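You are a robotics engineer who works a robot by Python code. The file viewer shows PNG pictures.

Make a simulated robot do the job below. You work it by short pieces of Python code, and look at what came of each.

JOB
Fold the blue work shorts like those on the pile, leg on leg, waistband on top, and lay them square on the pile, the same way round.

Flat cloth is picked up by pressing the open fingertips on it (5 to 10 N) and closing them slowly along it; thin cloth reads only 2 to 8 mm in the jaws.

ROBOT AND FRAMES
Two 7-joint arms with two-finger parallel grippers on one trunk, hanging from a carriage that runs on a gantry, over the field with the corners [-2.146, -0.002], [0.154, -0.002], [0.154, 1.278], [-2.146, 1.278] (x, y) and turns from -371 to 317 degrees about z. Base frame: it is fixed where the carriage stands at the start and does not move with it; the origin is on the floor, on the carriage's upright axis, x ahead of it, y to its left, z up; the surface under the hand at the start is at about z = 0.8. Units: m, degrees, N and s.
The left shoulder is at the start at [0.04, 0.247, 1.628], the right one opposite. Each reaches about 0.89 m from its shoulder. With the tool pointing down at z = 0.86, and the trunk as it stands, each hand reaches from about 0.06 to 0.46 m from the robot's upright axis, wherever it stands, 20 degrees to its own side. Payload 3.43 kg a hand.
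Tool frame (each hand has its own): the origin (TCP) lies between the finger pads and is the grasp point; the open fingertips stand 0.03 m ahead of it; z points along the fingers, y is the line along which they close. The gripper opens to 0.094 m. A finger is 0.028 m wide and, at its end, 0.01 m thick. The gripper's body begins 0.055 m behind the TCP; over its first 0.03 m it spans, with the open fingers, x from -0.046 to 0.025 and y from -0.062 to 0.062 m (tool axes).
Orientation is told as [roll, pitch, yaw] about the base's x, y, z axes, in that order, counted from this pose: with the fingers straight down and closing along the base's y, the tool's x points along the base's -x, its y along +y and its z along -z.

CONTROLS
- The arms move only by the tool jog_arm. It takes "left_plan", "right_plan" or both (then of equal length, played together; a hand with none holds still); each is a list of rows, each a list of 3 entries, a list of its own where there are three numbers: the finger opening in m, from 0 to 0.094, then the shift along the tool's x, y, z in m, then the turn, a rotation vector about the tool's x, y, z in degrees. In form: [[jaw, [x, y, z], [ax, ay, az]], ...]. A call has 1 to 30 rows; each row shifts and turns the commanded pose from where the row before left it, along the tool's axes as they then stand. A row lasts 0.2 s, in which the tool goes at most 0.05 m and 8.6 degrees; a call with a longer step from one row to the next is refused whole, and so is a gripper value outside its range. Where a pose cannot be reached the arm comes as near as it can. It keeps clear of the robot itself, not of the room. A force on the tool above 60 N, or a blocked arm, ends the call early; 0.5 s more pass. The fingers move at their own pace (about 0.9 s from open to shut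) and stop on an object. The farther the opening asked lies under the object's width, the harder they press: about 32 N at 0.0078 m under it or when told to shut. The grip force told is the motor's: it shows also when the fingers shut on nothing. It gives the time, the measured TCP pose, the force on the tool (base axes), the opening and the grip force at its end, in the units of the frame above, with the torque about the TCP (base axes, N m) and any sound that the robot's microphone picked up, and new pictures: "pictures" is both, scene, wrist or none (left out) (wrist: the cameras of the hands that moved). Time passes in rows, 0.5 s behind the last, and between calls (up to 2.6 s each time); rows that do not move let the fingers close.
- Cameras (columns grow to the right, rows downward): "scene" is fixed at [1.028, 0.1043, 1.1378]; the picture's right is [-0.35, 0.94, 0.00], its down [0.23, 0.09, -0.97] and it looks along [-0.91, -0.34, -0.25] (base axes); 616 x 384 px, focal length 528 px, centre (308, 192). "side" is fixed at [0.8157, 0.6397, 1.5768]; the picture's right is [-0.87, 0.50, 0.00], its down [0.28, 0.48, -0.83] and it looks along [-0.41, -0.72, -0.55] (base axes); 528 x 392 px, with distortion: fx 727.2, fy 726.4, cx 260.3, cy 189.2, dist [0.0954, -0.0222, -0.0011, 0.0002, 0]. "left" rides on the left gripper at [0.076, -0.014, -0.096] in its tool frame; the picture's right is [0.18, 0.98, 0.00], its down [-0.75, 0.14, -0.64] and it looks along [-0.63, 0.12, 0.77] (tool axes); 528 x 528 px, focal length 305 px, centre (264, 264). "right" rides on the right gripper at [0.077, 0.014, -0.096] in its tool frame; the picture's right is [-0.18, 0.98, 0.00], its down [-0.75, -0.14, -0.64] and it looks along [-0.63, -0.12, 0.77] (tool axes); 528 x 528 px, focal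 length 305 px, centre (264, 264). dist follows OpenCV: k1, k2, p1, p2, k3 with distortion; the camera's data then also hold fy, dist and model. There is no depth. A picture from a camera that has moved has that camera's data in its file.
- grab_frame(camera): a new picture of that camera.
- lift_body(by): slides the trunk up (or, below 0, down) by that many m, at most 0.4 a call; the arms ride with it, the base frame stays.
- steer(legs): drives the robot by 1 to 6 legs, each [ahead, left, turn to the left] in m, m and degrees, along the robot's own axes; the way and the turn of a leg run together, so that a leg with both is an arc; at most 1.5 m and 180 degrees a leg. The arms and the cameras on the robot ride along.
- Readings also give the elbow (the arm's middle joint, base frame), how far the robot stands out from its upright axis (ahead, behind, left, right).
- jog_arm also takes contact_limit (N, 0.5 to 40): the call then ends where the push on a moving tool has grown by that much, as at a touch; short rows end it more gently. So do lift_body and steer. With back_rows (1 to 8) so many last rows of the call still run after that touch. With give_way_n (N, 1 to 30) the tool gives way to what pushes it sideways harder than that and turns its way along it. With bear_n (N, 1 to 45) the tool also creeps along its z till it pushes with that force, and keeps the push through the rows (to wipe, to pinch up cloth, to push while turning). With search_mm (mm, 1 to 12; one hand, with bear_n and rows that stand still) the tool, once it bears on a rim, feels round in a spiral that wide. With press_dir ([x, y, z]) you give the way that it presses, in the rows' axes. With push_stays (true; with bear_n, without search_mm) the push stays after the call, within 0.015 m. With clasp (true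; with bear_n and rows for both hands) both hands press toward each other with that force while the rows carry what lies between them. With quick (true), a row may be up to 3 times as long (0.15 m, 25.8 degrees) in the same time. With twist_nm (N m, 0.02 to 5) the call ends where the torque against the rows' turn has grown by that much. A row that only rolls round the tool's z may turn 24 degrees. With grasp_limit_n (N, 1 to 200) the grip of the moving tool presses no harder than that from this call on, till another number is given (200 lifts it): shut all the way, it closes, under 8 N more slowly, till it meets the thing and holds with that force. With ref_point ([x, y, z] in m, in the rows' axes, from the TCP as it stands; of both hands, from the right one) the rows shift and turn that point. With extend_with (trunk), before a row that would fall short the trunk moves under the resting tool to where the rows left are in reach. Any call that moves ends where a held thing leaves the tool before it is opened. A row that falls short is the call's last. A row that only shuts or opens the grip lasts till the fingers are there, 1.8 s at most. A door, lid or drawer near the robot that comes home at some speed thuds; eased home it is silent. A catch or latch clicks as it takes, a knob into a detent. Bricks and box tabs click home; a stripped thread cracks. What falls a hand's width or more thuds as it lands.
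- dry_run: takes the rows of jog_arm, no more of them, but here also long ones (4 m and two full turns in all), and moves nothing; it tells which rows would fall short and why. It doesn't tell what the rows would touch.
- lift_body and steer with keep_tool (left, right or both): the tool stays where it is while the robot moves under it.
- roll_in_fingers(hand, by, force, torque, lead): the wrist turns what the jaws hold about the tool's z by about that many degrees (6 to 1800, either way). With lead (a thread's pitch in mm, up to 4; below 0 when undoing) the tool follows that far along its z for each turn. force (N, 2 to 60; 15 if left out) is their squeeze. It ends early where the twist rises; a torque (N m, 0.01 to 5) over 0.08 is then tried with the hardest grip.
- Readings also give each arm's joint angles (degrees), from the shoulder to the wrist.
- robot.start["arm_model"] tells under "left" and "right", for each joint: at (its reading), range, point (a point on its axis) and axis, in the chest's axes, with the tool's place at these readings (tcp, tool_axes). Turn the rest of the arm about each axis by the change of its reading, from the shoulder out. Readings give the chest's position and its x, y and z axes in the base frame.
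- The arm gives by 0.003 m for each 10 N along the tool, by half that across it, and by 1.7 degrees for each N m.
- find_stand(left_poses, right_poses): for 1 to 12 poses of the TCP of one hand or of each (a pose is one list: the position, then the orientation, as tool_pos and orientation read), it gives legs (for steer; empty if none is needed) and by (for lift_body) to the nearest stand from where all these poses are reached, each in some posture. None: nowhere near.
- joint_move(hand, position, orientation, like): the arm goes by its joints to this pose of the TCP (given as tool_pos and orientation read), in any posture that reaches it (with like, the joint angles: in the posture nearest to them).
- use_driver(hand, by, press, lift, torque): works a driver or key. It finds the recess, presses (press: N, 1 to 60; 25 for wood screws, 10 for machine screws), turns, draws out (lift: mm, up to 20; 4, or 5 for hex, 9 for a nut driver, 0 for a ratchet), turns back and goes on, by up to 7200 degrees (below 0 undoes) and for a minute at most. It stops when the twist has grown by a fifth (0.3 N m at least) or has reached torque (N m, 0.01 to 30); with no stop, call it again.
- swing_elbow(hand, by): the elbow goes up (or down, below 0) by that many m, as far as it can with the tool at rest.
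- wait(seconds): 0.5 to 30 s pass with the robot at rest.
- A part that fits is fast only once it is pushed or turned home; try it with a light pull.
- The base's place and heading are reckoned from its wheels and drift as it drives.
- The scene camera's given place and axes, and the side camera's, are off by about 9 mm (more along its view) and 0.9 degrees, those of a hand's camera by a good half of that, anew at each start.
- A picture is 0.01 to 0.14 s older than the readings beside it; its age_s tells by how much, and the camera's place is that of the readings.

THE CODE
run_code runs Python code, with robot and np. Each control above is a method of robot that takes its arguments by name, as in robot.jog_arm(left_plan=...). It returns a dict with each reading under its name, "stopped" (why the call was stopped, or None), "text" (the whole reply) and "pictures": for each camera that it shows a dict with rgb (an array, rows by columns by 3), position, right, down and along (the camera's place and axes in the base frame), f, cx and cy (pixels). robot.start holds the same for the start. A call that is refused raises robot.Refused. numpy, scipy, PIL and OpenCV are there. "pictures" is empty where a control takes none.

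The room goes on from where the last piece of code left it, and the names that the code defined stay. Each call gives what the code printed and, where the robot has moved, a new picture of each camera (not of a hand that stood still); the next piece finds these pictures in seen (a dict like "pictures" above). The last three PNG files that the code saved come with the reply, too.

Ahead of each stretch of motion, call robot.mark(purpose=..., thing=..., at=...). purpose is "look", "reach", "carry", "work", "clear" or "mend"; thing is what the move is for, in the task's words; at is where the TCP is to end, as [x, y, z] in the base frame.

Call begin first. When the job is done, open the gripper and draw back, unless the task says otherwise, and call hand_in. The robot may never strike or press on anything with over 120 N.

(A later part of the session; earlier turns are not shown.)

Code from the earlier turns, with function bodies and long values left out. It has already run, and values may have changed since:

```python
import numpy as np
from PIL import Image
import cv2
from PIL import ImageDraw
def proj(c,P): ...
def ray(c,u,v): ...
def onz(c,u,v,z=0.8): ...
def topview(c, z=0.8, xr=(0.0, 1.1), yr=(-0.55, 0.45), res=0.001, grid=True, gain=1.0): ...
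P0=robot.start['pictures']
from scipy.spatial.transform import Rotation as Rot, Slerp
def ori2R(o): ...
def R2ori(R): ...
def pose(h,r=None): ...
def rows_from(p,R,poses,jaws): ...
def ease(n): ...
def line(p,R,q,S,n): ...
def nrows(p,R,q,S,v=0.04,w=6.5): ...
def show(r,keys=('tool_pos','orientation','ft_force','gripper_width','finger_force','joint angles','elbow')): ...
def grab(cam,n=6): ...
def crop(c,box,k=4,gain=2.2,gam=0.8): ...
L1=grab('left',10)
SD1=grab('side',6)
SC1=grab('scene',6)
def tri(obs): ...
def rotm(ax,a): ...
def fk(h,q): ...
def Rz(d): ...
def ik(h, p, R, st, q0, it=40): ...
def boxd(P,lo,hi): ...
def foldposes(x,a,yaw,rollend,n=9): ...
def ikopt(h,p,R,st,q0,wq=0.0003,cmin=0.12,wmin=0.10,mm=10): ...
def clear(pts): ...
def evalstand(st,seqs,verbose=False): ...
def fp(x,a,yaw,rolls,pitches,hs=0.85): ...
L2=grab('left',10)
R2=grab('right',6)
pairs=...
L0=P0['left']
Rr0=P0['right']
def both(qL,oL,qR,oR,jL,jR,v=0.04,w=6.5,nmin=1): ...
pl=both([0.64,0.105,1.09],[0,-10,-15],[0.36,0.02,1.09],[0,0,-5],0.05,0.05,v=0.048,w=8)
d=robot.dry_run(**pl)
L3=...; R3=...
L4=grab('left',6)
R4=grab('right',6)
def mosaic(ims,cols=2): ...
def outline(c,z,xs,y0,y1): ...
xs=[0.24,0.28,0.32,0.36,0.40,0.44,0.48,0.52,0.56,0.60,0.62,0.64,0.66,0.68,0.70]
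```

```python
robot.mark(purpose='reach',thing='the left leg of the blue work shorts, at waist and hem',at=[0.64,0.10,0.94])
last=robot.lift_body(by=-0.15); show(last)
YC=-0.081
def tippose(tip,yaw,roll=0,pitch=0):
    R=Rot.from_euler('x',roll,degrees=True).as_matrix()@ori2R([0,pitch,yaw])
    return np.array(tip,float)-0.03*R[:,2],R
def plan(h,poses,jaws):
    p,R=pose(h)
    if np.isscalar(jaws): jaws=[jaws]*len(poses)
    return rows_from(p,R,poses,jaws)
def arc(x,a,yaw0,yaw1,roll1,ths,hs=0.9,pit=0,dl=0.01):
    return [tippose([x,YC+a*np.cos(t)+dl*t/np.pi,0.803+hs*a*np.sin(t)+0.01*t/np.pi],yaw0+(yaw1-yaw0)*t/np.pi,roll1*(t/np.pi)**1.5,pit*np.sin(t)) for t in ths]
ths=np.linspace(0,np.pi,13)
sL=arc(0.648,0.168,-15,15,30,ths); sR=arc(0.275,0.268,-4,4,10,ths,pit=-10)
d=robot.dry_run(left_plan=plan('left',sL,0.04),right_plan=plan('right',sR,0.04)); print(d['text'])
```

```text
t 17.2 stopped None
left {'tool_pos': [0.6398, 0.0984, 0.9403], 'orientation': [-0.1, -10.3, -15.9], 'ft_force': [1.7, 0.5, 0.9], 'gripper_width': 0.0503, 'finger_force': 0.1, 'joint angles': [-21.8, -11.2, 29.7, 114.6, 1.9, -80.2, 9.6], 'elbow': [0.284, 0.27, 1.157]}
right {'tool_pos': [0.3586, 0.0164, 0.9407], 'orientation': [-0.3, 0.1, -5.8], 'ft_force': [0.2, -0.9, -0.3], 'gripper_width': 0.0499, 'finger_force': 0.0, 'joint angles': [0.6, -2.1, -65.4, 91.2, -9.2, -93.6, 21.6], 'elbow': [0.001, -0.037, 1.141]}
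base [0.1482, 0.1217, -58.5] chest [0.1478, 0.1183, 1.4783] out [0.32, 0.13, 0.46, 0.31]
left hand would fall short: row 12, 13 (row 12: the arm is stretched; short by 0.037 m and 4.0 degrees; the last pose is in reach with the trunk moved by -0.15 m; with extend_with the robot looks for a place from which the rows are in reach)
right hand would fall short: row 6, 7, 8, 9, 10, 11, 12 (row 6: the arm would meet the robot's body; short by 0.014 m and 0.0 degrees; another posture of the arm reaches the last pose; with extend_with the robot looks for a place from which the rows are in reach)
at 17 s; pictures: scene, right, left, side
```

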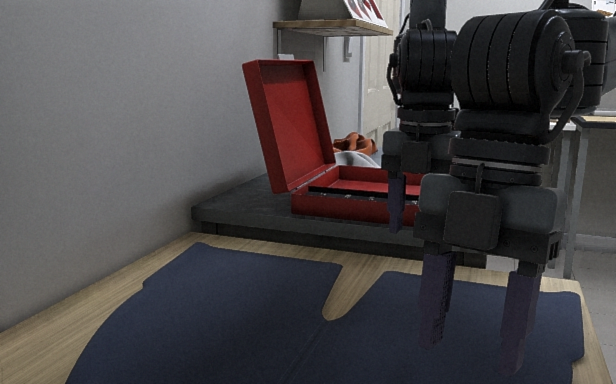

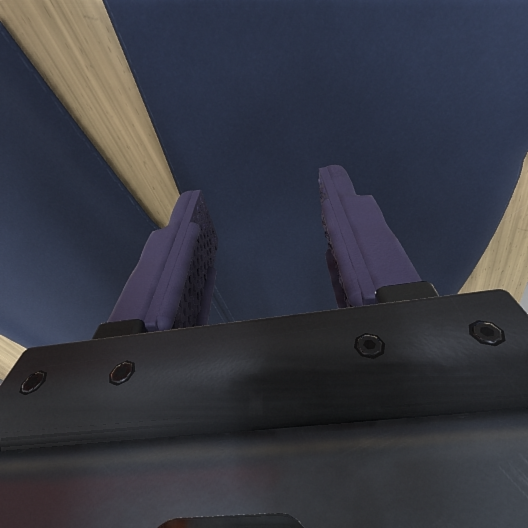

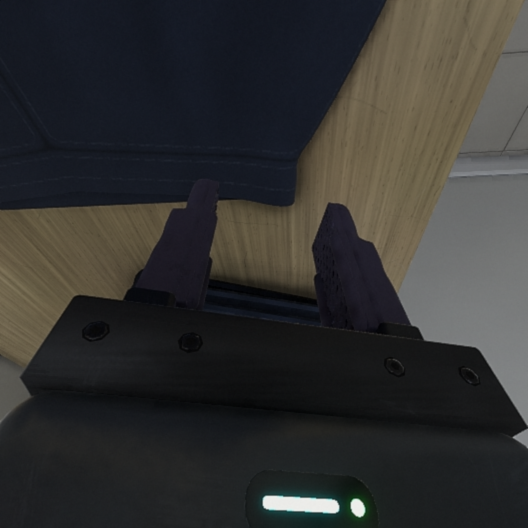

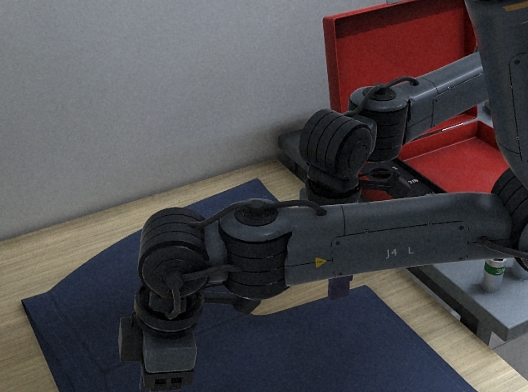

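```python
for hs,pit in [(0.8,-10),(0.7,-10),(0.6,-10),(0.5,-10),(0.9,0),(0.8,0),(0.7,0),(0.6,0),(0.9,10),(0.8,10),(0.7,10),(0.9,20),(0.8,20)]:
    sL=arc(0.648,0.168,-15,15,10,ths,hs=hs); sR=arc(0.275,0.268,-4,4,10,ths,hs=hs,pit=pit)
    d=robot.dry_run(left_plan=plan('left',sL,0.04),right_plan=plan('right',sR,0.04)); print(hs,pit,d['text'][:400].replace('\n',' | '))
```

```text
0.8 -10 left hand would fall short: row 13 (row 13: the arm is stretched; short by 0.016 m and 1.0 degrees; the last pose is in reach with the trunk moved by -0.15 m; with extend_with the robot looks for a place from which the rows are in reach) | right hand would fall short: row 7, 8, 9, 10 (row 7: the arm would meet the robot's body; short by 0.007 m and 0.0 degrees; another posture of the arm reaches the
0.7 -10 left hand would fall short: row 13 (row 13: the arm is stretched; short by 0.016 m and 1.0 degrees; the last pose is in reach with the trunk moved by -0.15 m; with extend_with the robot looks for a place from which the rows are in reach)
0.6 -10 left hand would fall short: row 13 (row 13: the arm is stretched; short by 0.015 m and 2.0 degrees; the last pose is in reach with the trunk moved by -0.15 m; with extend_with the robot looks for a place from which the rows are in reach)
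0.5 -10 left hand would fall short: row 13 (row 13: the arm is stretched; short by 0.014 m and 2.0 degrees; the last pose is in reach with the trunk moved by -0.15 m; with extend_with the robot looks for a place from which the rows are in reach)
0.9 0 left hand would fall short: row 13 (row 13: the arm is stretched; short by 0.016 m and 1.0 degrees; the last pose is in reach with the trunk moved by -0.15 m; with extend_with the robot looks for a place from which the rows are in reach) | right hand would fall short: row 5, 6, 7, 8, 9, 10, 11, 12, 13 (row 5: the arm would meet the robot's body; short by 0.011 m and 0.0 degrees; another posture of t
0.8 0 left hand would fall short: row 13 (row 13: the arm is stretched; short by 0.016 m and 1.0 degrees; the last pose is in reach with the trunk moved by -0.15 m; with extend_with the robot looks for a place from which the rows are in reach) | right hand would fall short: row 6, 7, 8, 9, 10, 11, 12, 13 (row 6: the arm would meet the robot's body; short by 0.045 m and 1.0 degrees; another posture of the 
0.7 0 left hand would fall short: row 13 (row 13: the arm is stretched; short by 0.016 m and 1.0 degrees; the last pose is in reach with the trunk moved by -0.15 m; with extend_with the robot looks for a place from which the rows are in reach) | right hand would fall short: row 6, 7, 8, 9, 10, 11, 12 (row 6: the arm would meet the robot's body; short by 0.034 m and 1.0 degrees; another posture of the arm 
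0.6 0 left hand would fall short: row 13 (row 13: the arm is stretched; short by 0.015 m and 2.0 degrees; the last pose is in reach with the trunk moved by -0.15 m; with extend_with the robot looks for a place from which the rows are in reach) | right hand would fall short: row 7, 8, 9, 10 (row 7: the arm would meet the robot's body; short by 0.058 m and 1.0 degrees; another posture of the arm reaches the
0.9 10 left hand would fall short: row 13 (row 13: the arm is stretched; short by 0.016 m and 1.0 degrees; the last pose is in reach with the trunk moved by -0.15 m; with extend_with the robot looks for a place from which the rows are in reach) | right hand would fall short: row 3, 5, 6, 7, 8, 9, 10 (row 3: the arm would meet the other arm; short by 0.055 m and 2.0 degrees; another posture of the arm reach
0.8 10 left hand would fall short: row 13 (row 13: the arm is stretched; short by 0.016 m and 1.0 degrees; the last pose is in reach with the trunk moved by -0.15 m; with extend_with the robot looks for a place from which the rows are in reach) | right hand would fall short: row 5, 6, 7, 8, 9, 10, 11, 12, 13 (row 5: the arm would meet the robot's body; short by 0.02 m and 1.0 degrees; another posture of th
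0.7 10 left hand would fall short: row 13 (row 13: the arm is stretched; short by 0.016 m and 1.0 degrees; the last pose is in reach with the trunk moved by -0.15 m; with extend_with the robot looks for a place from which the rows are in reach) | right hand would fall short: row 6, 7, 8, 9, 10, 11, 12, 13 (row 6: the arm would meet the robot's body; short by 0.066 m and 2.0 degrees; another posture of the 
0.9 20 left hand would fall short: row 13 (row 13: the arm is stretched; short by 0.016 m and 1.0 degrees; the last pose is in reach with the trunk moved by -0.15 m; with extend_with the robot looks for a place from which the rows are in reach) | right hand would fall short: row 4, 5, 6, 7, 8, 9, 10, 11, 12, 13 (row 4: the arm would meet the robot's body; short by 0.003 m and 0.0 degrees; another posture o
0.8 20 left hand would fall short: row 13 (row 13: the arm is stretched; short by 0.016 m and 1.0 degrees; the last pose is in reach with the trunk moved by -0.15 m; with extend_with the robot looks for a place from which the rows are in reach) | right hand would fall short: row 5, 6, 7, 8, 9, 10, 11, 12, 13 (row 5: the arm would meet the robot's body; short by 0.05 m and 3.0 degrees; another posture of th
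at 17 s; pictures: scene, side
```

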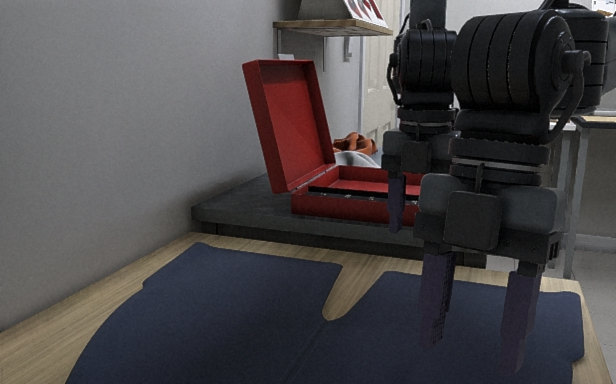

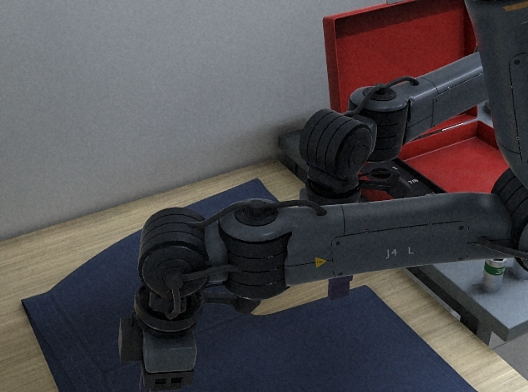

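```python
def arc(x,a,yaw0,yaw1,roll1,ths,hs=0.9,pit=0,dl=0.01,pit0=0,pit1=None,rollm=0,dz=0):
    pit1=pit0 if pit1 is None else pit1
    return [tippose([x,YC+a*np.cos(t)+dl*t/np.pi,dz+0.803+hs*a*np.sin(t)+0.01*t/np.pi],yaw0+(yaw1-yaw0)*t/np.pi,roll1*(t/np.pi)**1.5+rollm*np.sin(t),pit0+(pit1-pit0)*t/np.pi+pit*np.sin(t)) for t in ths]
for dz in (0,0.03,0.05):
  for hs,pit,rm,rl,p1 in [(0.85,-20,0,25,-15),(0.85,-25,0,35,-20),(0.85,-15,-10,20,-10),(0.75,-15,0,30,-15)]:
    sL=arc(0.648,0.168,-15,15,rl,ths,hs=hs,pit0=-5,pit1=p1,dz=dz); sR=arc(0.275,0.268,-4,4,10,ths,hs=hs,pit=pit,rollm=rm,dz=dz)
    d=robot.dry_run(left_plan=plan('left',sL,0.04),right_plan=plan('right',sR,0.04)); print(dz,hs,pit,rm,rl,p1,' | '.join(x[:125] for x in d['text'].split('\n')))
```

```text
0 0.85 -20 0 25 -15 left hand would fall short: row 12, 13 (row 12: the arm is stretched; short by 0.019 m and 2.0 degrees; the last pose is in r | right hand would fall short: row 12, 13 (row 12: the arm would meet the robot's body; short by 0.04 m and 3.0 degrees; anothe
0 0.85 -25 0 35 -20 left hand would fall short: row 12, 13 (row 12: the arm is stretched; short by 0.042 m and 6.0 degrees; the last pose is in r | right hand would fall short: row 11, 12, 13 (row 11: the arm would meet the robot's body; short by 0.018 m and 2.0 degrees; a
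0 0.85 -15 -10 20 -10 left hand would fall short: row 12, 13 (row 12: the arm is stretched; short by 0.007 m and 1.0 degrees; the last pose is in r
0 0.75 -15 0 30 -15 left hand would fall short: row 12, 13 (row 12: the arm is stretched; short by 0.032 m and 4.0 degrees; the last pose is in r
0.03 0.85 -20 0 25 -15 left hand would fall short: row 12, 13 (row 12: the arm is stretched; short by 0.004 m and 0.0 degrees; the last pose is in r
0.03 0.85 -25 0 35 -20 left hand would fall short: row 12, 13 (row 12: the arm is stretched; short by 0.028 m and 4.0 degrees; the last pose is in r
0.03 0.85 -15 -10 20 -10 left hand would fall short: row 13 (row 13: the arm is stretched; short by 0.026 m and 3.0 degrees; the last pose is in reach
0.03 0.75 -15 0 30 -15 left hand would fall short: row 12, 13 (row 12: the arm is stretched; short by 0.018 m and 2.0 degrees; the last pose is in r
0.05 0.85 -20 0 25 -15 left hand would fall short: row 13 (row 13: the arm is stretched; short by 0.029 m and 3.0 degrees; the last pose is in reach
0.05 0.85 -25 0 35 -20 left hand would fall short: row 12, 13 (row 12: the arm is stretched; short by 0.019 m and 2.0 degrees; the last pose is in r
0.05 0.85 -15 -10 20 -10 left hand would fall short: row 13 (row 13: the arm is stretched; short by 0.013 m and 1.0 degrees; the last pose is in reach | right hand would fall short: row 7, 8, 9, 10, 11, 12, 13 (row 7: the arm would meet the robot's body; short by 0.039 m and 0.
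0.05 0.75 -15 0 30 -15 left hand would fall short: row 12, 13 (row 12: the arm is stretched; short by 0.009 m and 1.0 degrees; the last pose is in r | right hand would fall short: row 7, 8, 9, 10, 11, 12 (row 7: the arm would meet the robot's body; short by 0.015 m and 0.0 de
at 17 s; pictures: scene, side
```

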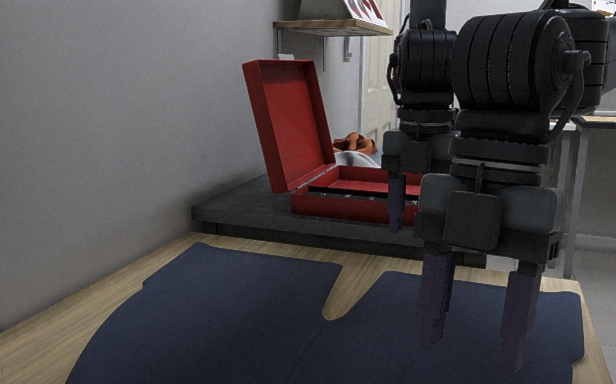

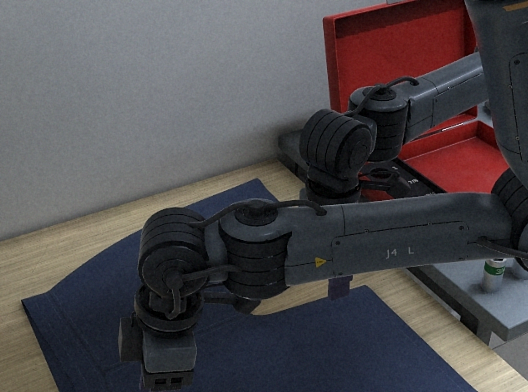

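```python
def emul(seq,dh=0,dx=0,dy=0,dz=0):
    c=np.array(last['chest position'],float); B=Rz(-dh)
    return [(c+B@(p-c-np.array([dx,dy,dz])),B@R) for p,R in seq]
ths=np.linspace(0,np.pi,17)
for dh,dy,dz in [(0,0,-0.04),(-10,0,-0.02),(-10,0,-0.04),(0,-0.04,-0.03),(-8,-0.03,-0.02),(-8,-0.03,0)]:
  for hs,pit,rm,rl,p1 in [(0.85,-18,-5,25,-15),(0.8,-15,-10,20,-10)]:
    sL=arc(0.648,0.168,-15,15,rl,ths,hs=hs,pit0=-5,pit1=p1); sR=arc(0.275,0.268,-4,4,10,ths,hs=hs,pit=pit,rollm=rm)
    d=robot.dry_run(left_plan=plan('left',emul(sL,dh,0,dy,dz),0.04),right_plan=plan('right',emul(sR,dh,0,dy,dz),0.04)); print(dh,dy,dz,'|',hs,pit,rm,rl,p1,' | '.join(x[:125] for x in d['text'].split('\n')))
```

```text
0 0 -0.04 | 0.85 -18 -5 25 -15 left hand would fall short: row 16, 17 (row 16: the arm is stretched; short by 0.007 m and 1.0 degrees; the last pose is in r
0 0 -0.04 | 0.8 -15 -10 20 -10 left hand would fall short: row 17 (row 17: the arm is stretched; short by 0.019 m and 2.0 degrees; the last pose is in reach
-10 0 -0.02 | 0.85 -18 -5 25 -15 left hand would fall short: row 17 (row 17: the arm is stretched; short by 0.014 m and 1.0 degrees; the last pose is in reach | right hand would fall short: row 15, 16, 17 (row 15: the arm would meet the robot's body; short by 0.045 m and 3.0 degrees; a
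-10 0 -0.02 | 0.8 -15 -10 20 -10 right hand would fall short: row 3 (row 3: the arm would meet the other arm; short by 0.023 m and 2.0 degrees; another postur
-10 0 -0.04 | 0.85 -18 -5 25 -15 left hand would fall short: row 6, 7, 8, 9, 10, 11, 12, 13, 14, 15, 16, 17 (row 6: joint 5, 7 at its end (1 is at the shoulde | right hand would fall short: row 10, 15, 16, 17 (row 10: the arm would meet the robot's body; short by 0.052 m and 0.0 degree
-10 0 -0.04 | 0.8 -15 -10 20 -10 left hand would fall short: row 7, 8, 9, 10, 11, 12, 13, 14, 15, 16, 17 (row 7: joint 5, 7 at its end (1 is at the shoulder); | right hand would fall short: row 16, 17 (row 16: the arm would meet the robot's body; short by 0.038 m and 3.0 degrees; anoth
0 -0.04 -0.03 | 0.85 -18 -5 25 -15 left hand would fall short: row 17 (row 17: the arm is stretched; short by 0.013 m and 1.0 degrees; the last pose is in reach
0 -0.04 -0.03 | 0.8 -15 -10 20 -10 left hand would fall short: row 7, 8, 9, 10, 11, 12, 13, 14, 15, 16, 17 (row 7: joint 5, 7 at its end (1 is at the shoulder);
-8 -0.03 -0.02 | 0.85 -18 -5 25 -15 right hand would fall short: row 4, 16, 17 (row 4: the arm would meet the other arm; short by 0.025 m and 2.0 degrees; anothe
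-8 -0.03 -0.02 | 0.8 -15 -10 20 -10 left hand would fall short: row 7, 8, 9, 10, 11, 12, 13, 14, 15, 16, 17 (row 7: joint 5, 7 at its end (1 is at the shoulder);
-8 -0.03 0 | 0.85 -18 -5 25 -15 left hand would fall short: row 17 (row 17: the arm is stretched; short by 0.012 m and 1.0 degrees; the last pose is in reach | right hand would fall short: row 15, 16, 17 (row 15: the arm would meet the robot's body; short by 0.027 m and 2.0 degrees; a
-8 -0.03 0 | 0.8 -15 -10 20 -10 every row is in reach
at 17 s; pictures: scene, side
```

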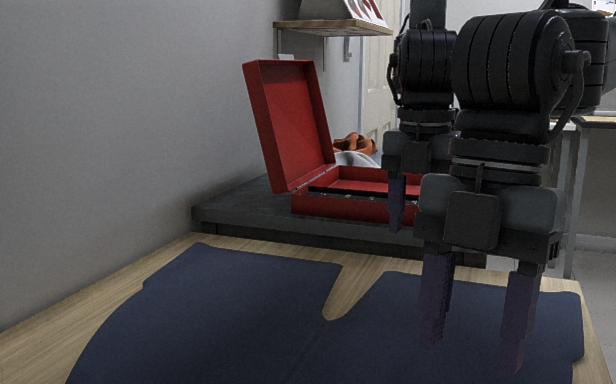

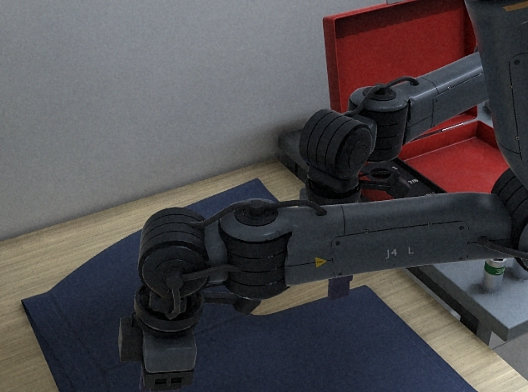

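```python
def go(tL,tR,jL,jR,v=0.04,w=6.5,nmin=1):
    pL,RL=pose('left'); pR,RR=pose('right')
    n=max(nmin,int(np.ceil(1.25*max(nrows(pL,RL,*tL,v,w),nrows(pR,RR,*tR,v,w)))))
    return dict(left_plan=rows_from(pL,RL,line(pL,RL,*tL,n),[jL]*n),right_plan=rows_from(pR,RR,line(pR,RR,*tR,n),[jR]*n))
tL=tippose([0.651,0.104,0.828],-20,0,-5); tR=tippose([0.275,0.205,0.828],-4,0,0)
pl=go(tL,tR,0.043,0.043,v=0.035)
d=robot.dry_run(**pl); print(d['text'])
if 'every row' in d['text']:
    robot.mark(purpose='reach',thing='the left leg of the blue work shorts, at waist and hem',at=tR[0].tolist())
    last=robot.jog_arm(**pl); show(last)
    L5=grab('left',5); R5=grab('right',5)
    def markpts(c,pts,gain=2.0,k=2):
        im=crop(c,(0,0,c['rgb'].shape[1],c['rgb'].shape[0]),k,gain); dr=ImageDraw.Draw(im)
        for P in pts:
            uv,_=proj(c,np.array(P)); dr.line([tuple(a) for a in uv*k],fill=(255,0,0),width=1)
        return im
    def foot(h,z=0.803,w=None):
        p,R=pose(h); w=w or last[h+'_gripper_width']; tip=p+0.03*R[:,2]; out=[]
        for s in (-1,1):
            q=np.array([tip+a*0.014*R[:,0]+s*(w/2+b*0.01)*R[:,1] for a,b in((-1,0),(1,0),(1,1),(-1,1),(-1,0))]); q[:,2]=z; out.append(q)
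        return out
    mosaic([markpts(L5,foot('left')).crop((0,0,1056,700)),markpts(R5,foot('right')).crop((0,0,1056,700))],1).save('t.png')
```

```text
every row is in reach
t 19.4 stopped None
left {'tool_pos': [0.6485, 0.105, 0.8572], 'orientation': [0.0, -5.1, -19.7], 'ft_force': [1.1, -0.1, 0.2], 'gripper_width': 0.0433, 'finger_force': 0.1, 'joint angles': [-15.3, -9.9, 35.2, 97.0, -2.6, -73.8, 5.3], 'elbow': [0.311, 0.245, 1.147]}
right {'tool_pos': [0.2748, 0.2051, 0.8571], 'orientation': [-0.1, -0.2, -3.9], 'ft_force': [2.3, -0.7, -0.5], 'gripper_width': 0.0429, 'finger_force': 0.0, 'joint angles': [-0.7, -3.6, -97.3, 76.1, 2.6, -79.7, 39.9], 'elbow': [-0.002, -0.01, 1.142]}
base [0.1482, 0.1217, -58.5] chest [0.1478, 0.1182, 1.4782] out [0.32, 0.1, 0.47, 0.31]
at 19 s; pictures: scene, right, left, side, t.png
```

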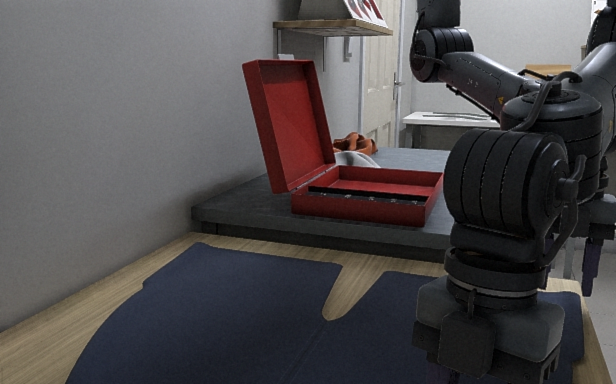

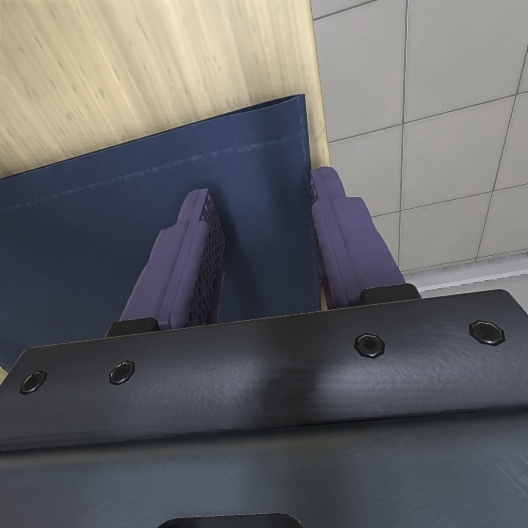

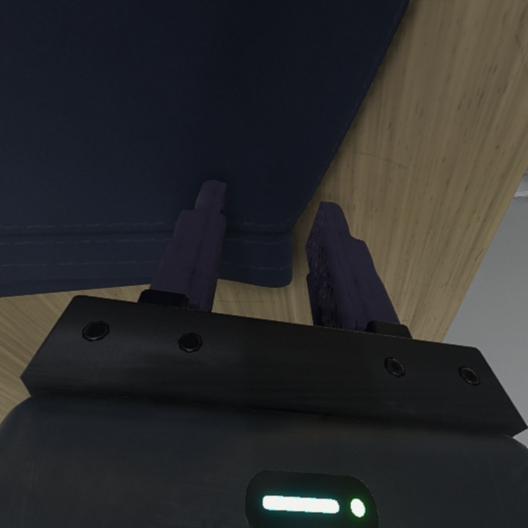

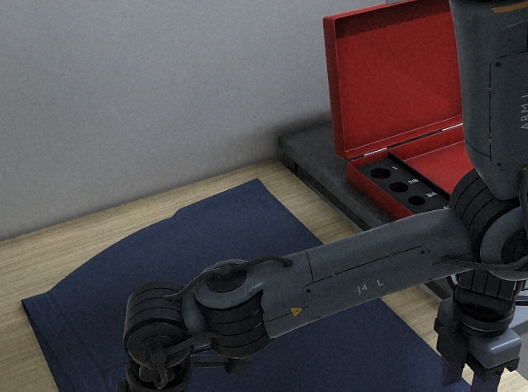

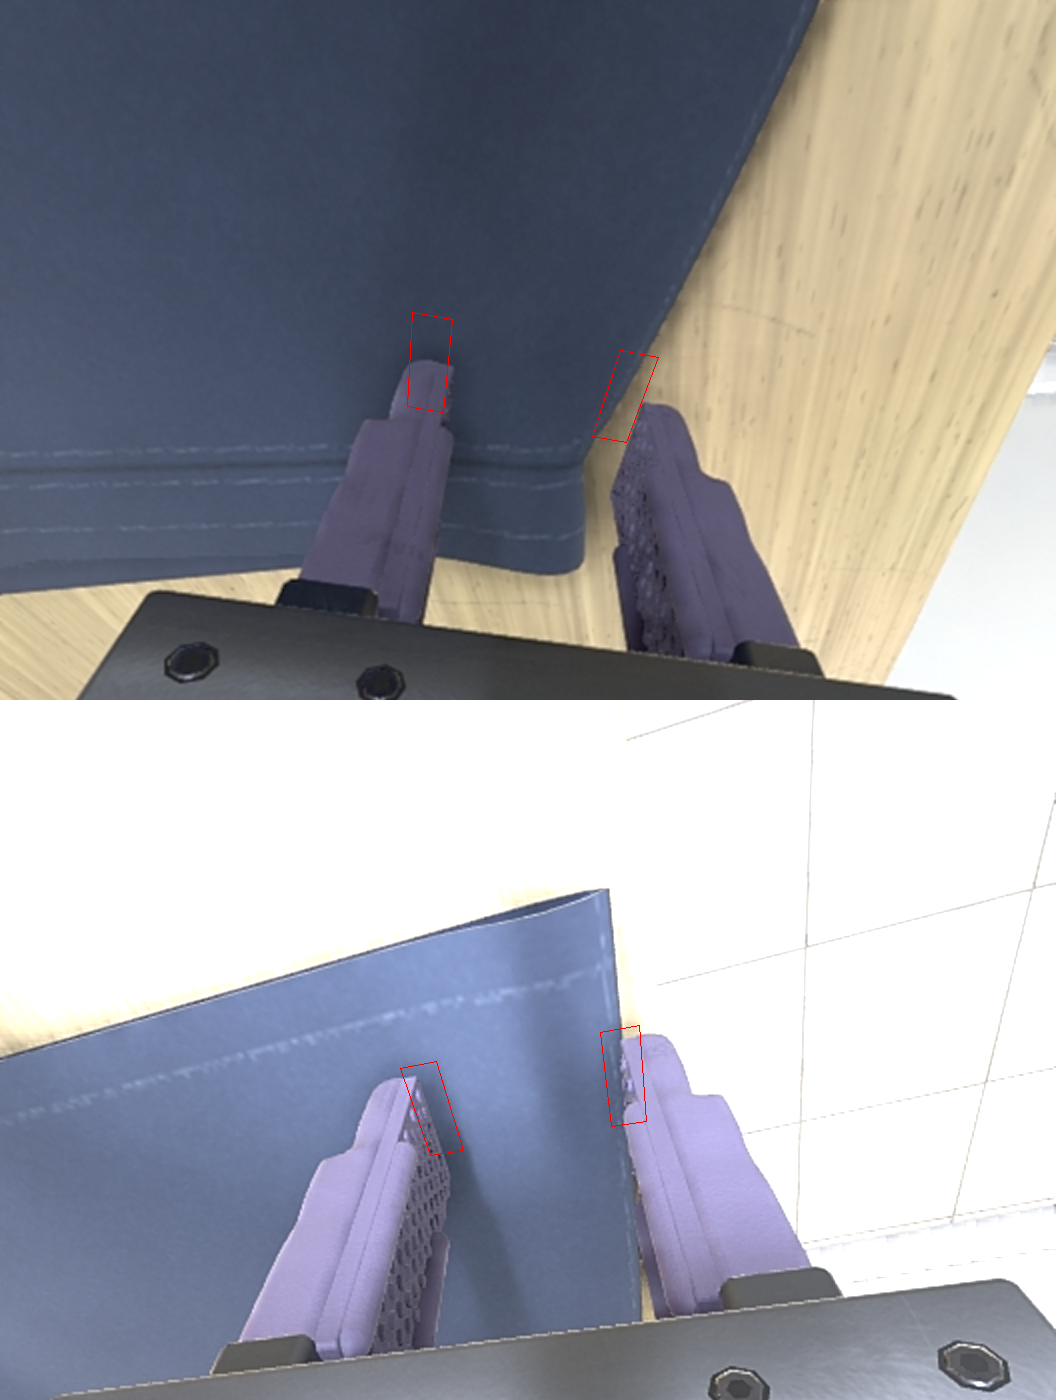

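```python
mosaic([markpts(L5,foot('left',0.8273),k=4).crop((650,550,1550,1150)),markpts(R5,foot('right',0.8271),k=4).crop((650,550,1550,1150))],1).save('t.png')
ths=np.linspace(0,np.pi,17)
for hs,pit,rm,rl,p1 in [(0.85,-18,-5,10,-15),(0.85,-15,-10,10,-20),(0.85,-15,-10,0,-15),(0.8,-15,-10,5,-20),(0.75,-15,-10,10,-25),(0.75,-15,-5,0,-10)]:
    sL=arc(0.645,0.162,-20,15,rl,ths,hs=hs,pit0=-5,pit1=p1); sR=arc(0.275,0.264,-4,4,10,ths,hs=hs,pit=pit,rollm=rm)
    d=robot.dry_run(left_plan=plan('left',sL,0.04),right_plan=plan('right',sR,0.04)); print(hs,pit,rm,rl,p1,' | '.join(x[:125] for x in d['text'].split('\n')))
```

```text
0.85 -18 -5 10 -15 left hand would fall short: row 17 (row 17: the arm is stretched; short by 0.004 m and 0.0 degrees; the last pose is in reach
0.85 -15 -10 10 -20 left hand would fall short: row 17 (row 17: the arm is stretched; short by 0.006 m and 1.0 degrees; the last pose is in reach
0.85 -15 -10 0 -15 every row is in reach
0.8 -15 -10 5 -20 every row is in reach
0.75 -15 -10 10 -25 left hand would fall short: row 17 (row 17: the arm is stretched; short by 0.009 m and 1.0 degrees; the last pose is in reach
0.75 -15 -5 0 -10 every row is in reach
at 19 s; pictures: scene, side, t.png
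```

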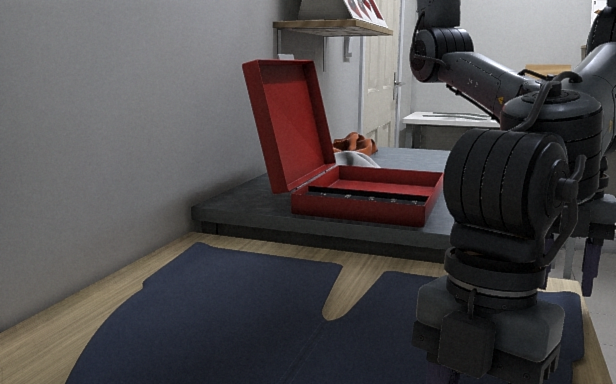

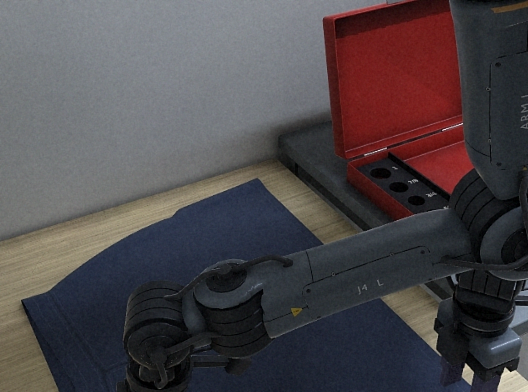

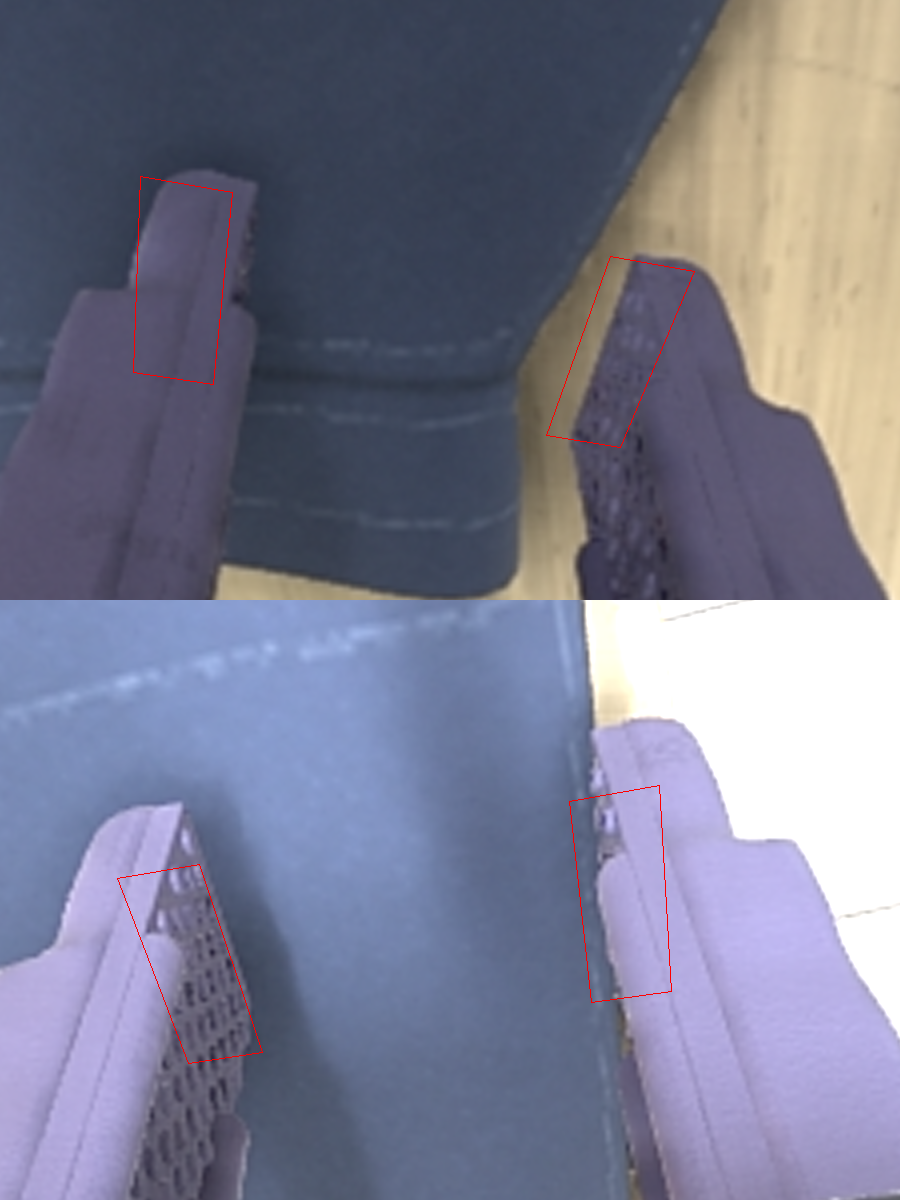

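```python
tL=tippose([0.648,0.0955,0.810],-20,0,-5); tR=tippose([0.275,0.2025,0.810],-4,0,0)
robot.mark(purpose='reach',thing='the left leg of the blue work shorts, at waist and hem',at=tR[0].tolist())
last=robot.jog_arm(**go(tL,tR,0.043,0.043,nmin=3)); show(last)
def pinchrows(w0,nstill=7,step=0.0045,shift=0.0,nend=3):
    rows=[[w0,[0,0,0],[0,0,0]] for _ in range(nstill)]; w=w0
    while w>1e-6:
        dw=min(step,w)
        if w-dw<0.004: dw=w
        w-=dw; rows.append([float(max(w,0)),[0,float(shift*dw),0],[0,0,0]])
    return rows+[[0.0,[0,0,0],[0,0,0]] for _ in range(nend)]
rows=pinchrows(0.043,shift=-0.25)
robot.mark(purpose='work',thing='pinch up the left edge of the blue work shorts',at=[0.275,0.192,0.832])
last=robot.jog_arm(left_plan=rows,right_plan=rows,bear_n=7); show(last); print(last['text'])
```

```text
t 20.2 stopped None
left {'tool_pos': [0.645, 0.096, 0.84], 'orientation': [0.0, -5.1, -20.2], 'ft_force': [0.9, -0.1, 1.0], 'gripper_width': 0.0433, 'finger_force': 0.0, 'joint angles': [-14.8, -8.9, 33.1, 93.5, -1.4, -71.1, 5.8], 'elbow': [0.317, 0.245, 1.145]}
right {'tool_pos': [0.2744, 0.2026, 0.84], 'orientation': [0.0, -0.2, -3.8], 'ft_force': [1.1, -0.8, -0.8], 'gripper_width': 0.0429, 'finger_force': 0.2, 'joint angles': [-0.9, -4.2, -96.8, 72.6, 2.3, -76.7, 39.5], 'elbow': [0.001, -0.007, 1.143]}
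base [0.1482, 0.1217, -58.5] chest [0.1477, 0.1182, 1.4782] out [0.32, 0.1, 0.46, 0.31]
t 24.2 stopped None
left {'tool_pos': [0.6438, 0.0876, 0.8335], 'orientation': [0.0, -4.9, -20.0], 'ft_force': [2.0, 2.2, 7.2], 'gripper_width': 0.0082, 'finger_force': 6.6, 'joint angles': [-14.2, -8.2, 31.3, 91.7, 0.2, -70.4, 6.4], 'elbow': [0.322, 0.244, 1.144]}
right {'tool_pos': [0.2765, 0.1949, 0.8326], 'orientation': [0.3, -0.1, -3.9], 'ft_force': [1.7, 1.7, 6.0], 'gripper_width': 0.0066, 'finger_force': 3.6, 'joint angles': [-0.9, -3.7, -95.2, 71.8, 1.6, -75.4, 38.8], 'elbow': [-0.001, -0.009, 1.142]}
base [0.1482, 0.1217, -58.5] chest [0.1482, 0.1189, 1.4783] out [0.33, 0.09, 0.46, 0.31]
t: 24.2
left_tool_pos: [0.6438, 0.0876, 0.8335]
left_orientation: [0.0, -4.9, -20.0]
left_ft_force: [2.0, 2.2, 7.2]
left_mean force: [2.17, 1.66, 6.6]
left_moment: [0.24, 0.44, 0.09]
left_gripper_width: 0.0082
left_finger_force: 6.6
left_joint angles: [-14.2, -8.2, 31.3, 91.7, 0.2, -70.4, 6.4]
left_elbow: [0.322, 0.244, 1.144]
right_tool_pos: [0.2765, 0.1949, 0.8326]
right_orientation: [0.3, -0.1, -3.9]
right_ft_force: [1.7, 1.7, 6.0]
right_mean force: [1.19, 1.8, 7.27]
right_moment: [0.07, 0.29, 0.08]
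right_gripper_width: 0.0066
right_finger_force: 3.6
right_joint angles: [-0.9, -3.7, -95.2, 71.8, 1.6, -75.4, 38.8]
right_elbow: [-0.001, -0.009, 1.142]
left joints allow a turn about the tool's z of: [300.0, -30.0]
right joints allow a turn about the tool's z of: [90.0, -70.0]
trunk travel left (down, up): [-0.631, 0.15]
robot x, y, heading: [0.1482, 0.1217, -58.5]
stands out: [0.33, 0.09, 0.46, 0.31]
chest position: [0.1482, 0.1189, 1.4783]
chest axes: [[0.5184, -0.8551, -0.0003], [0.8551, 0.5184, 0.0008], [-0.0006, -0.0007, 1.0]]
at 24 s; pictures: scene, right, left, side
```

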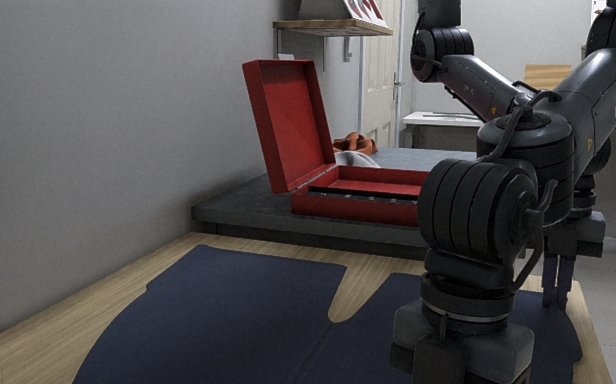

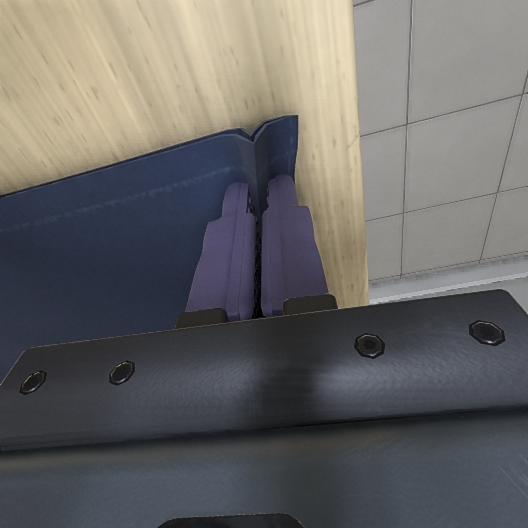

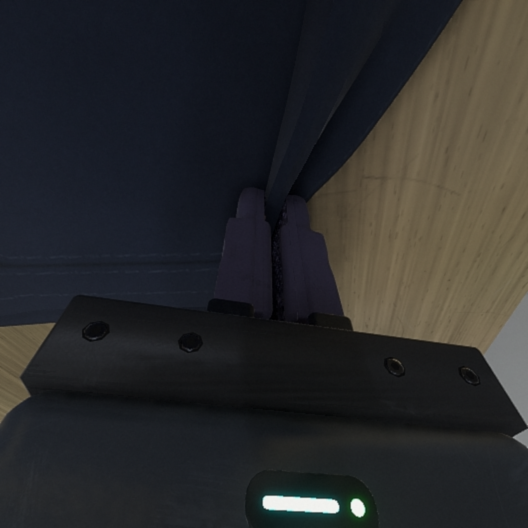

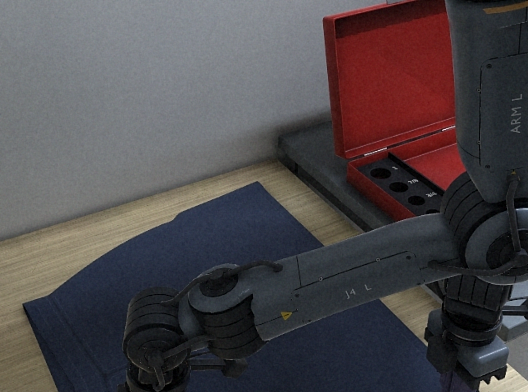

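```python
SD3=grab('side',5); SC3=grab('scene',5)
xs=[0.26,0.30,0.34,0.38,0.44,0.48,0.52,0.56,0.60,0.64]
for a,b in ((SD1,SD3),(SC1,SC3)):
    o1=outline(a,0.802,xs,-0.25,-0.45); o2=outline(b,0.802,xs,-0.25,-0.45); print([None if None in (u,v) else round(v-u,4) for u,v in zip(o1,o2)])
print(outline(SC1,0.802,[0.25,0.3,0.35,0.39],-0.2,-0.05),outline(SC3,0.802,[0.25,0.3,0.35,0.39],-0.2,-0.05))
YC=-0.072
def fold_poses(ths,rl=0,p1=-15,hs=0.87,dl=0.008,zend=0.012):
    sL=[];sR=[]
    for t in ths:
        u=t/np.pi
        aL=0.0875-YC-0.003; aR=0.1945-YC-0.003
        zz=lambda a:0.8035+hs*a*np.sin(t)+zend*u
        sL.append(tippose([0.6462-0.002*np.sin(t),YC+aL*np.cos(t)+0.003*(1-u)+dl*u,zz(aL)],-20+35*u,rl*u**1.5,-5+(p1+5)*u))
        sR.append(tippose([0.2765+0.003*np.sin(t),YC+aR*np.cos(t)+0.003*(1-u)+dl*u,zz(aR)],-4+8*u,10*u**1.5-10*np.sin(t),-15*np.sin(t)))
    return sL,sR
ths=np.r_[0,0,np.radians([3,9,17,25,33,41,49,57,65,73,81,89,97,104,109])]
sL,sR=fold_poses(ths)
pl=dict(left_plan=plan('left',sL,0.0),right_plan=plan('right',sR,0.0))
fL,fR=fold_poses(np.r_[ths,np.radians(np.arange(117,181,9))])
print(robot.dry_run(left_plan=plan('left',fL,0.0),right_plan=plan('right',fR,0.0))['text'])
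print(robot.dry_run(**pl)['text'])
```

```text
[0.0095, 0.0096, 0.0111, 0.0111, None, None, 0.0216, 0.0105, 0.009, 0.0085]
[0.0105, 0.011, 0.0105, 0.0116, 0.0115, 0.0105, 0.01, 0.0096, 0.009, 0.0086]
[-0.1242, -0.1192, -0.1137, -0.1087] [-0.1167, -0.1107, -0.1057, -0.1002]
every row is in reach
every row is in reach
at 24 s; pictures: scene, side
```

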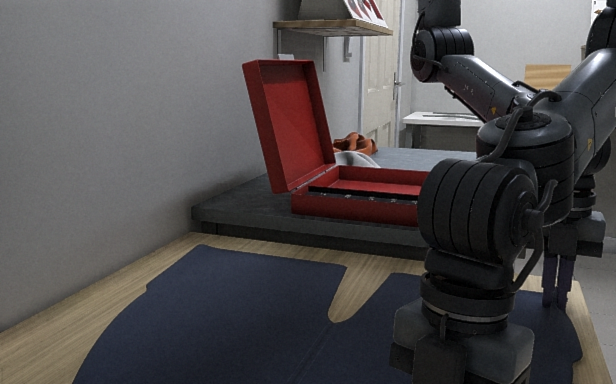

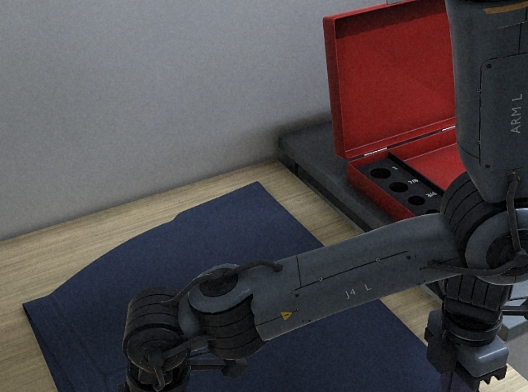

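```python
robot.mark(purpose='work',thing='fold the left leg of the blue work shorts onto the right leg',at=[0.277,-0.325,0.845])
last=robot.jog_arm(**pl); show(last)
```

```text
t 28.4 stopped None
left {'tool_pos': [0.6365, -0.118, 0.9661], 'orientation': [-0.1, -10.9, 0.8], 'ft_force': [0.5, 0.1, 2.5], 'gripper_width': 0.0039, 'finger_force': 31.6, 'joint angles': [1.6, 10.6, -10.2, 95.8, 18.8, -91.7, 51.2], 'elbow': [0.449, 0.207, 1.145]}
right {'tool_pos': [0.2694, -0.1515, 1.0549], 'orientation': [-5.2, -13.9, 1.8], 'ft_force': [0.7, 0.7, -1.3], 'gripper_width': 0.0051, 'finger_force': 31.8, 'joint angles': [-9.2, 14.7, -45.4, 126.7, 16.2, -95.3, -28.3], 'elbow': [-0.113, -0.05, 1.146]}
base [0.1482, 0.1217, -58.5] chest [0.1477, 0.1183, 1.4782] out [0.5, 0.09, 0.37, 0.39]
at 28 s; pictures: scene, right, left, side
```

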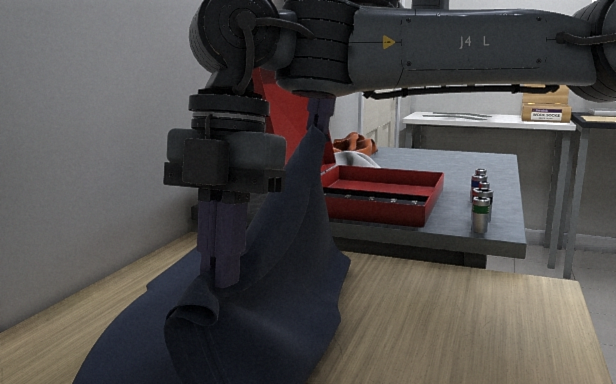

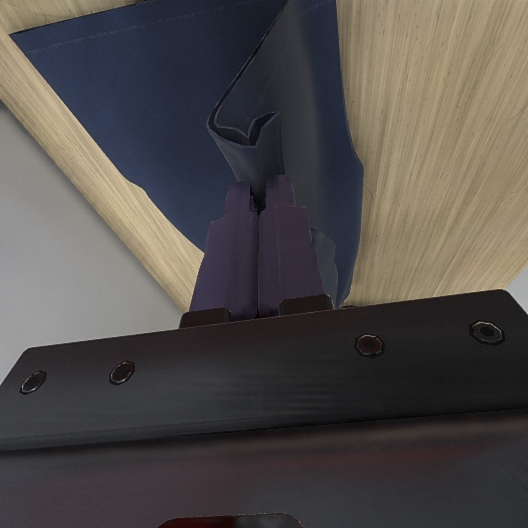

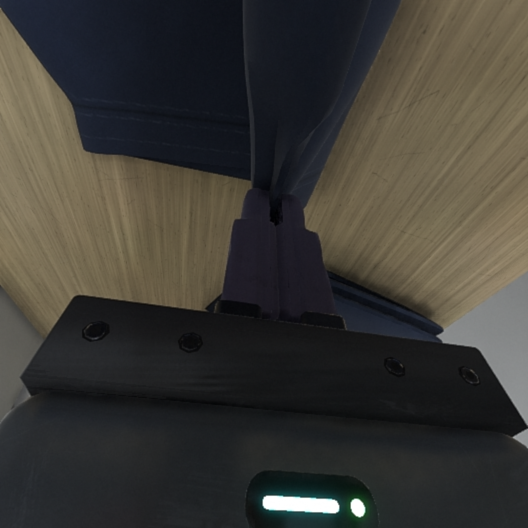

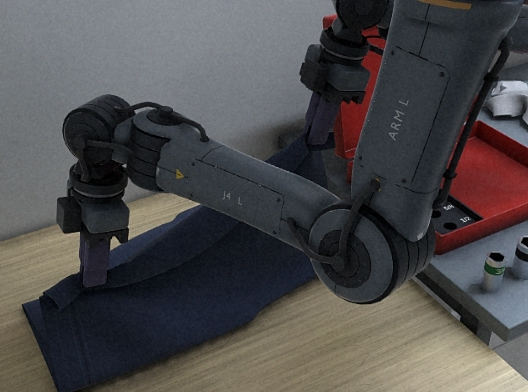

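```python
def stand():
    c=last['chest position']; ax=np.array(last['chest axes']); return (c[0],c[1],np.degrees(np.arctan2(ax[0][1],ax[0][0])),c[2])
st=stand(); print(st, last['chest axes'])
ths=np.radians([115,123,131,139,147,155,162,168,173,177,180])
sL,sR=fold_poses(ths)
q=last['right_joint angles']
for p,R in sR:
    q,e,er,pts=ik('right',p,R,st,q); print(p.round(3),q.round().tolist(),pts[3].round(3),np.round(clear(pts),3))
SD4=grab('side',5); SC4=grab('scene',5)
mosaic([crop(SC4,(60,80,400,384),3,2.0),crop(SD4,(0,88,340,392),3,2.0)]).save('t.png')
```

```text
(0.1477, 0.1183, np.float64(-58.773875892802295), 1.4782) [[0.5184, -0.8551, -0.0001], [0.8551, 0.5184, -0.0001], [0.0001, 0.0, 1.0]]
[ 0.272 -0.175  1.048] [-11.0, 10.0, -39.0, 124.0, 17.0, -96.0, -37.0] [-0.094 -0.029  1.142] [0.201 0.292]
[ 0.272 -0.208  1.033] [-11.0, 4.0, -31.0, 119.0, 16.0, -96.0, -46.0] [-0.068 -0.016  1.14 ] [0.173 0.255]
[ 0.273 -0.238  1.015] [-9.0, -0.0, -25.0, 113.0, 16.0, -95.0, -52.0] [-0.042 -0.013  1.139] [0.147 0.22 ]
[ 0.273 -0.264  0.993] [-6.0, -4.0, -19.0, 107.0, 15.0, -95.0, -57.0] [-0.019 -0.02   1.14 ] [0.125 0.189]
[ 0.274 -0.287  0.968] [-3.0, -6.0, -15.0, 99.0, 13.0, -93.0, -60.0] [ 1.000e-03 -3.100e-02  1.141e+00] [0.109 0.16 ]
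[ 0.274 -0.306  0.94 ] [0.0, -7.0, -12.0, 91.0, 12.0, -92.0, -62.0] [ 0.017 -0.046  1.143] [0.097 0.136]
[ 0.275 -0.318  0.915] [4.0, -8.0, -10.0, 83.0, 12.0, -90.0, -63.0] [ 0.03  -0.061  1.146] [0.09  0.118]
[ 0.275 -0.326  0.892] [7.0, -9.0, -8.0, 76.0, 11.0, -87.0, -64.0] [ 0.041 -0.075  1.15 ] [0.087 0.106]
[ 0.276 -0.33   0.873] [9.0, -9.0, -7.0, 70.0, 10.0, -85.0, -64.0] [ 0.049 -0.087  1.153] [0.084 0.097]
[ 0.276 -0.332  0.857] [11.0, -9.0, -6.0, 65.0, 10.0, -84.0, -64.0] [ 0.056 -0.097  1.157] [0.082 0.092]
[ 0.276 -0.333  0.845] [13.0, -9.0, -6.0, 60.0, 9.0, -82.0, -64.0] [ 0.061 -0.104  1.16 ] [0.082 0.089]
at 29 s; pictures: none, as the robot has not moved
```

```python
ths=np.radians([113,120,128,136,144,151,157,161])
sL,sR=fold_poses(ths)
pl=dict(left_plan=plan('left',sL,0.0),right_plan=plan('right',sR,0.0))
fL,fR=fold_poses(np.r_[ths,np.radians([168,174,180])])
d=robot.dry_run(left_plan=plan('left',fL,0.0),right_plan=plan('right',fR,0.0)); print(d['text'])
if 'every row' in d['text']:
    last=robot.jog_arm(**pl); show(last)
    st=stand(); q=last['right_joint angles']
    for p,R in fR[-4:]:
        q,e,er,pts=ik('right',p,R,st,q); print(p.round(3),q.round().tolist(),pts[3].round(3),np.round(clear(pts),3))
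    SD4=grab('side',5); SC4=grab('scene',5)
    mosaic([crop(SC4,(40,130,400,384),3,2.0),crop(SD4,(0,138,360,392),3,2.0)],1).save('t.png')
```

```text
every row is in reach
t 31.5 stopped None
left {'tool_pos': [0.6379, -0.2141, 0.8875], 'orientation': [0.0, -13.8, 11.5], 'ft_force': [0.5, 0.5, 1.4], 'gripper_width': 0.0039, 'finger_force': 31.6, 'joint angles': [19.7, 2.9, -17.7, 60.2, 22.8, -76.3, 64.0], 'elbow': [0.459, 0.094, 1.169]}
right {'tool_pos': [0.2756, -0.3159, 0.9184], 'orientation': [5.3, -5.2, 3.0], 'ft_force': [1.7, 0.7, 0.1], 'gripper_width': 0.0047, 'finger_force': 32.0, 'joint angles': [3.2, -8.0, -9.4, 84.5, 9.4, -89.9, -61.4], 'elbow': [0.028, -0.059, 1.146]}
base [0.1482, 0.1217, -58.5] chest [0.1477, 0.1184, 1.4782] out [0.59, 0.09, 0.32, 0.31]
[ 0.275 -0.317  0.919] [3.0, -8.0, -9.0, 85.0, 10.0, -90.0, -61.0] [ 0.028 -0.059  1.146] [0.091 0.12 ]
[ 0.275 -0.326  0.892] [7.0, -8.0, -8.0, 76.0, 9.0, -88.0, -62.0] [ 0.04  -0.075  1.149] [0.086 0.106]
[ 0.276 -0.331  0.869] [10.0, -9.0, -7.0, 69.0, 8.0, -85.0, -62.0] [ 0.05  -0.09   1.154] [0.083 0.096]
[ 0.276 -0.333  0.845] [13.0, -9.0, -6.0, 60.0, 8.0, -82.0, -62.0] [ 0.06  -0.105  1.16 ] [0.082 0.089]
at 32 s; pictures: scene, right, left, side, t.png
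```

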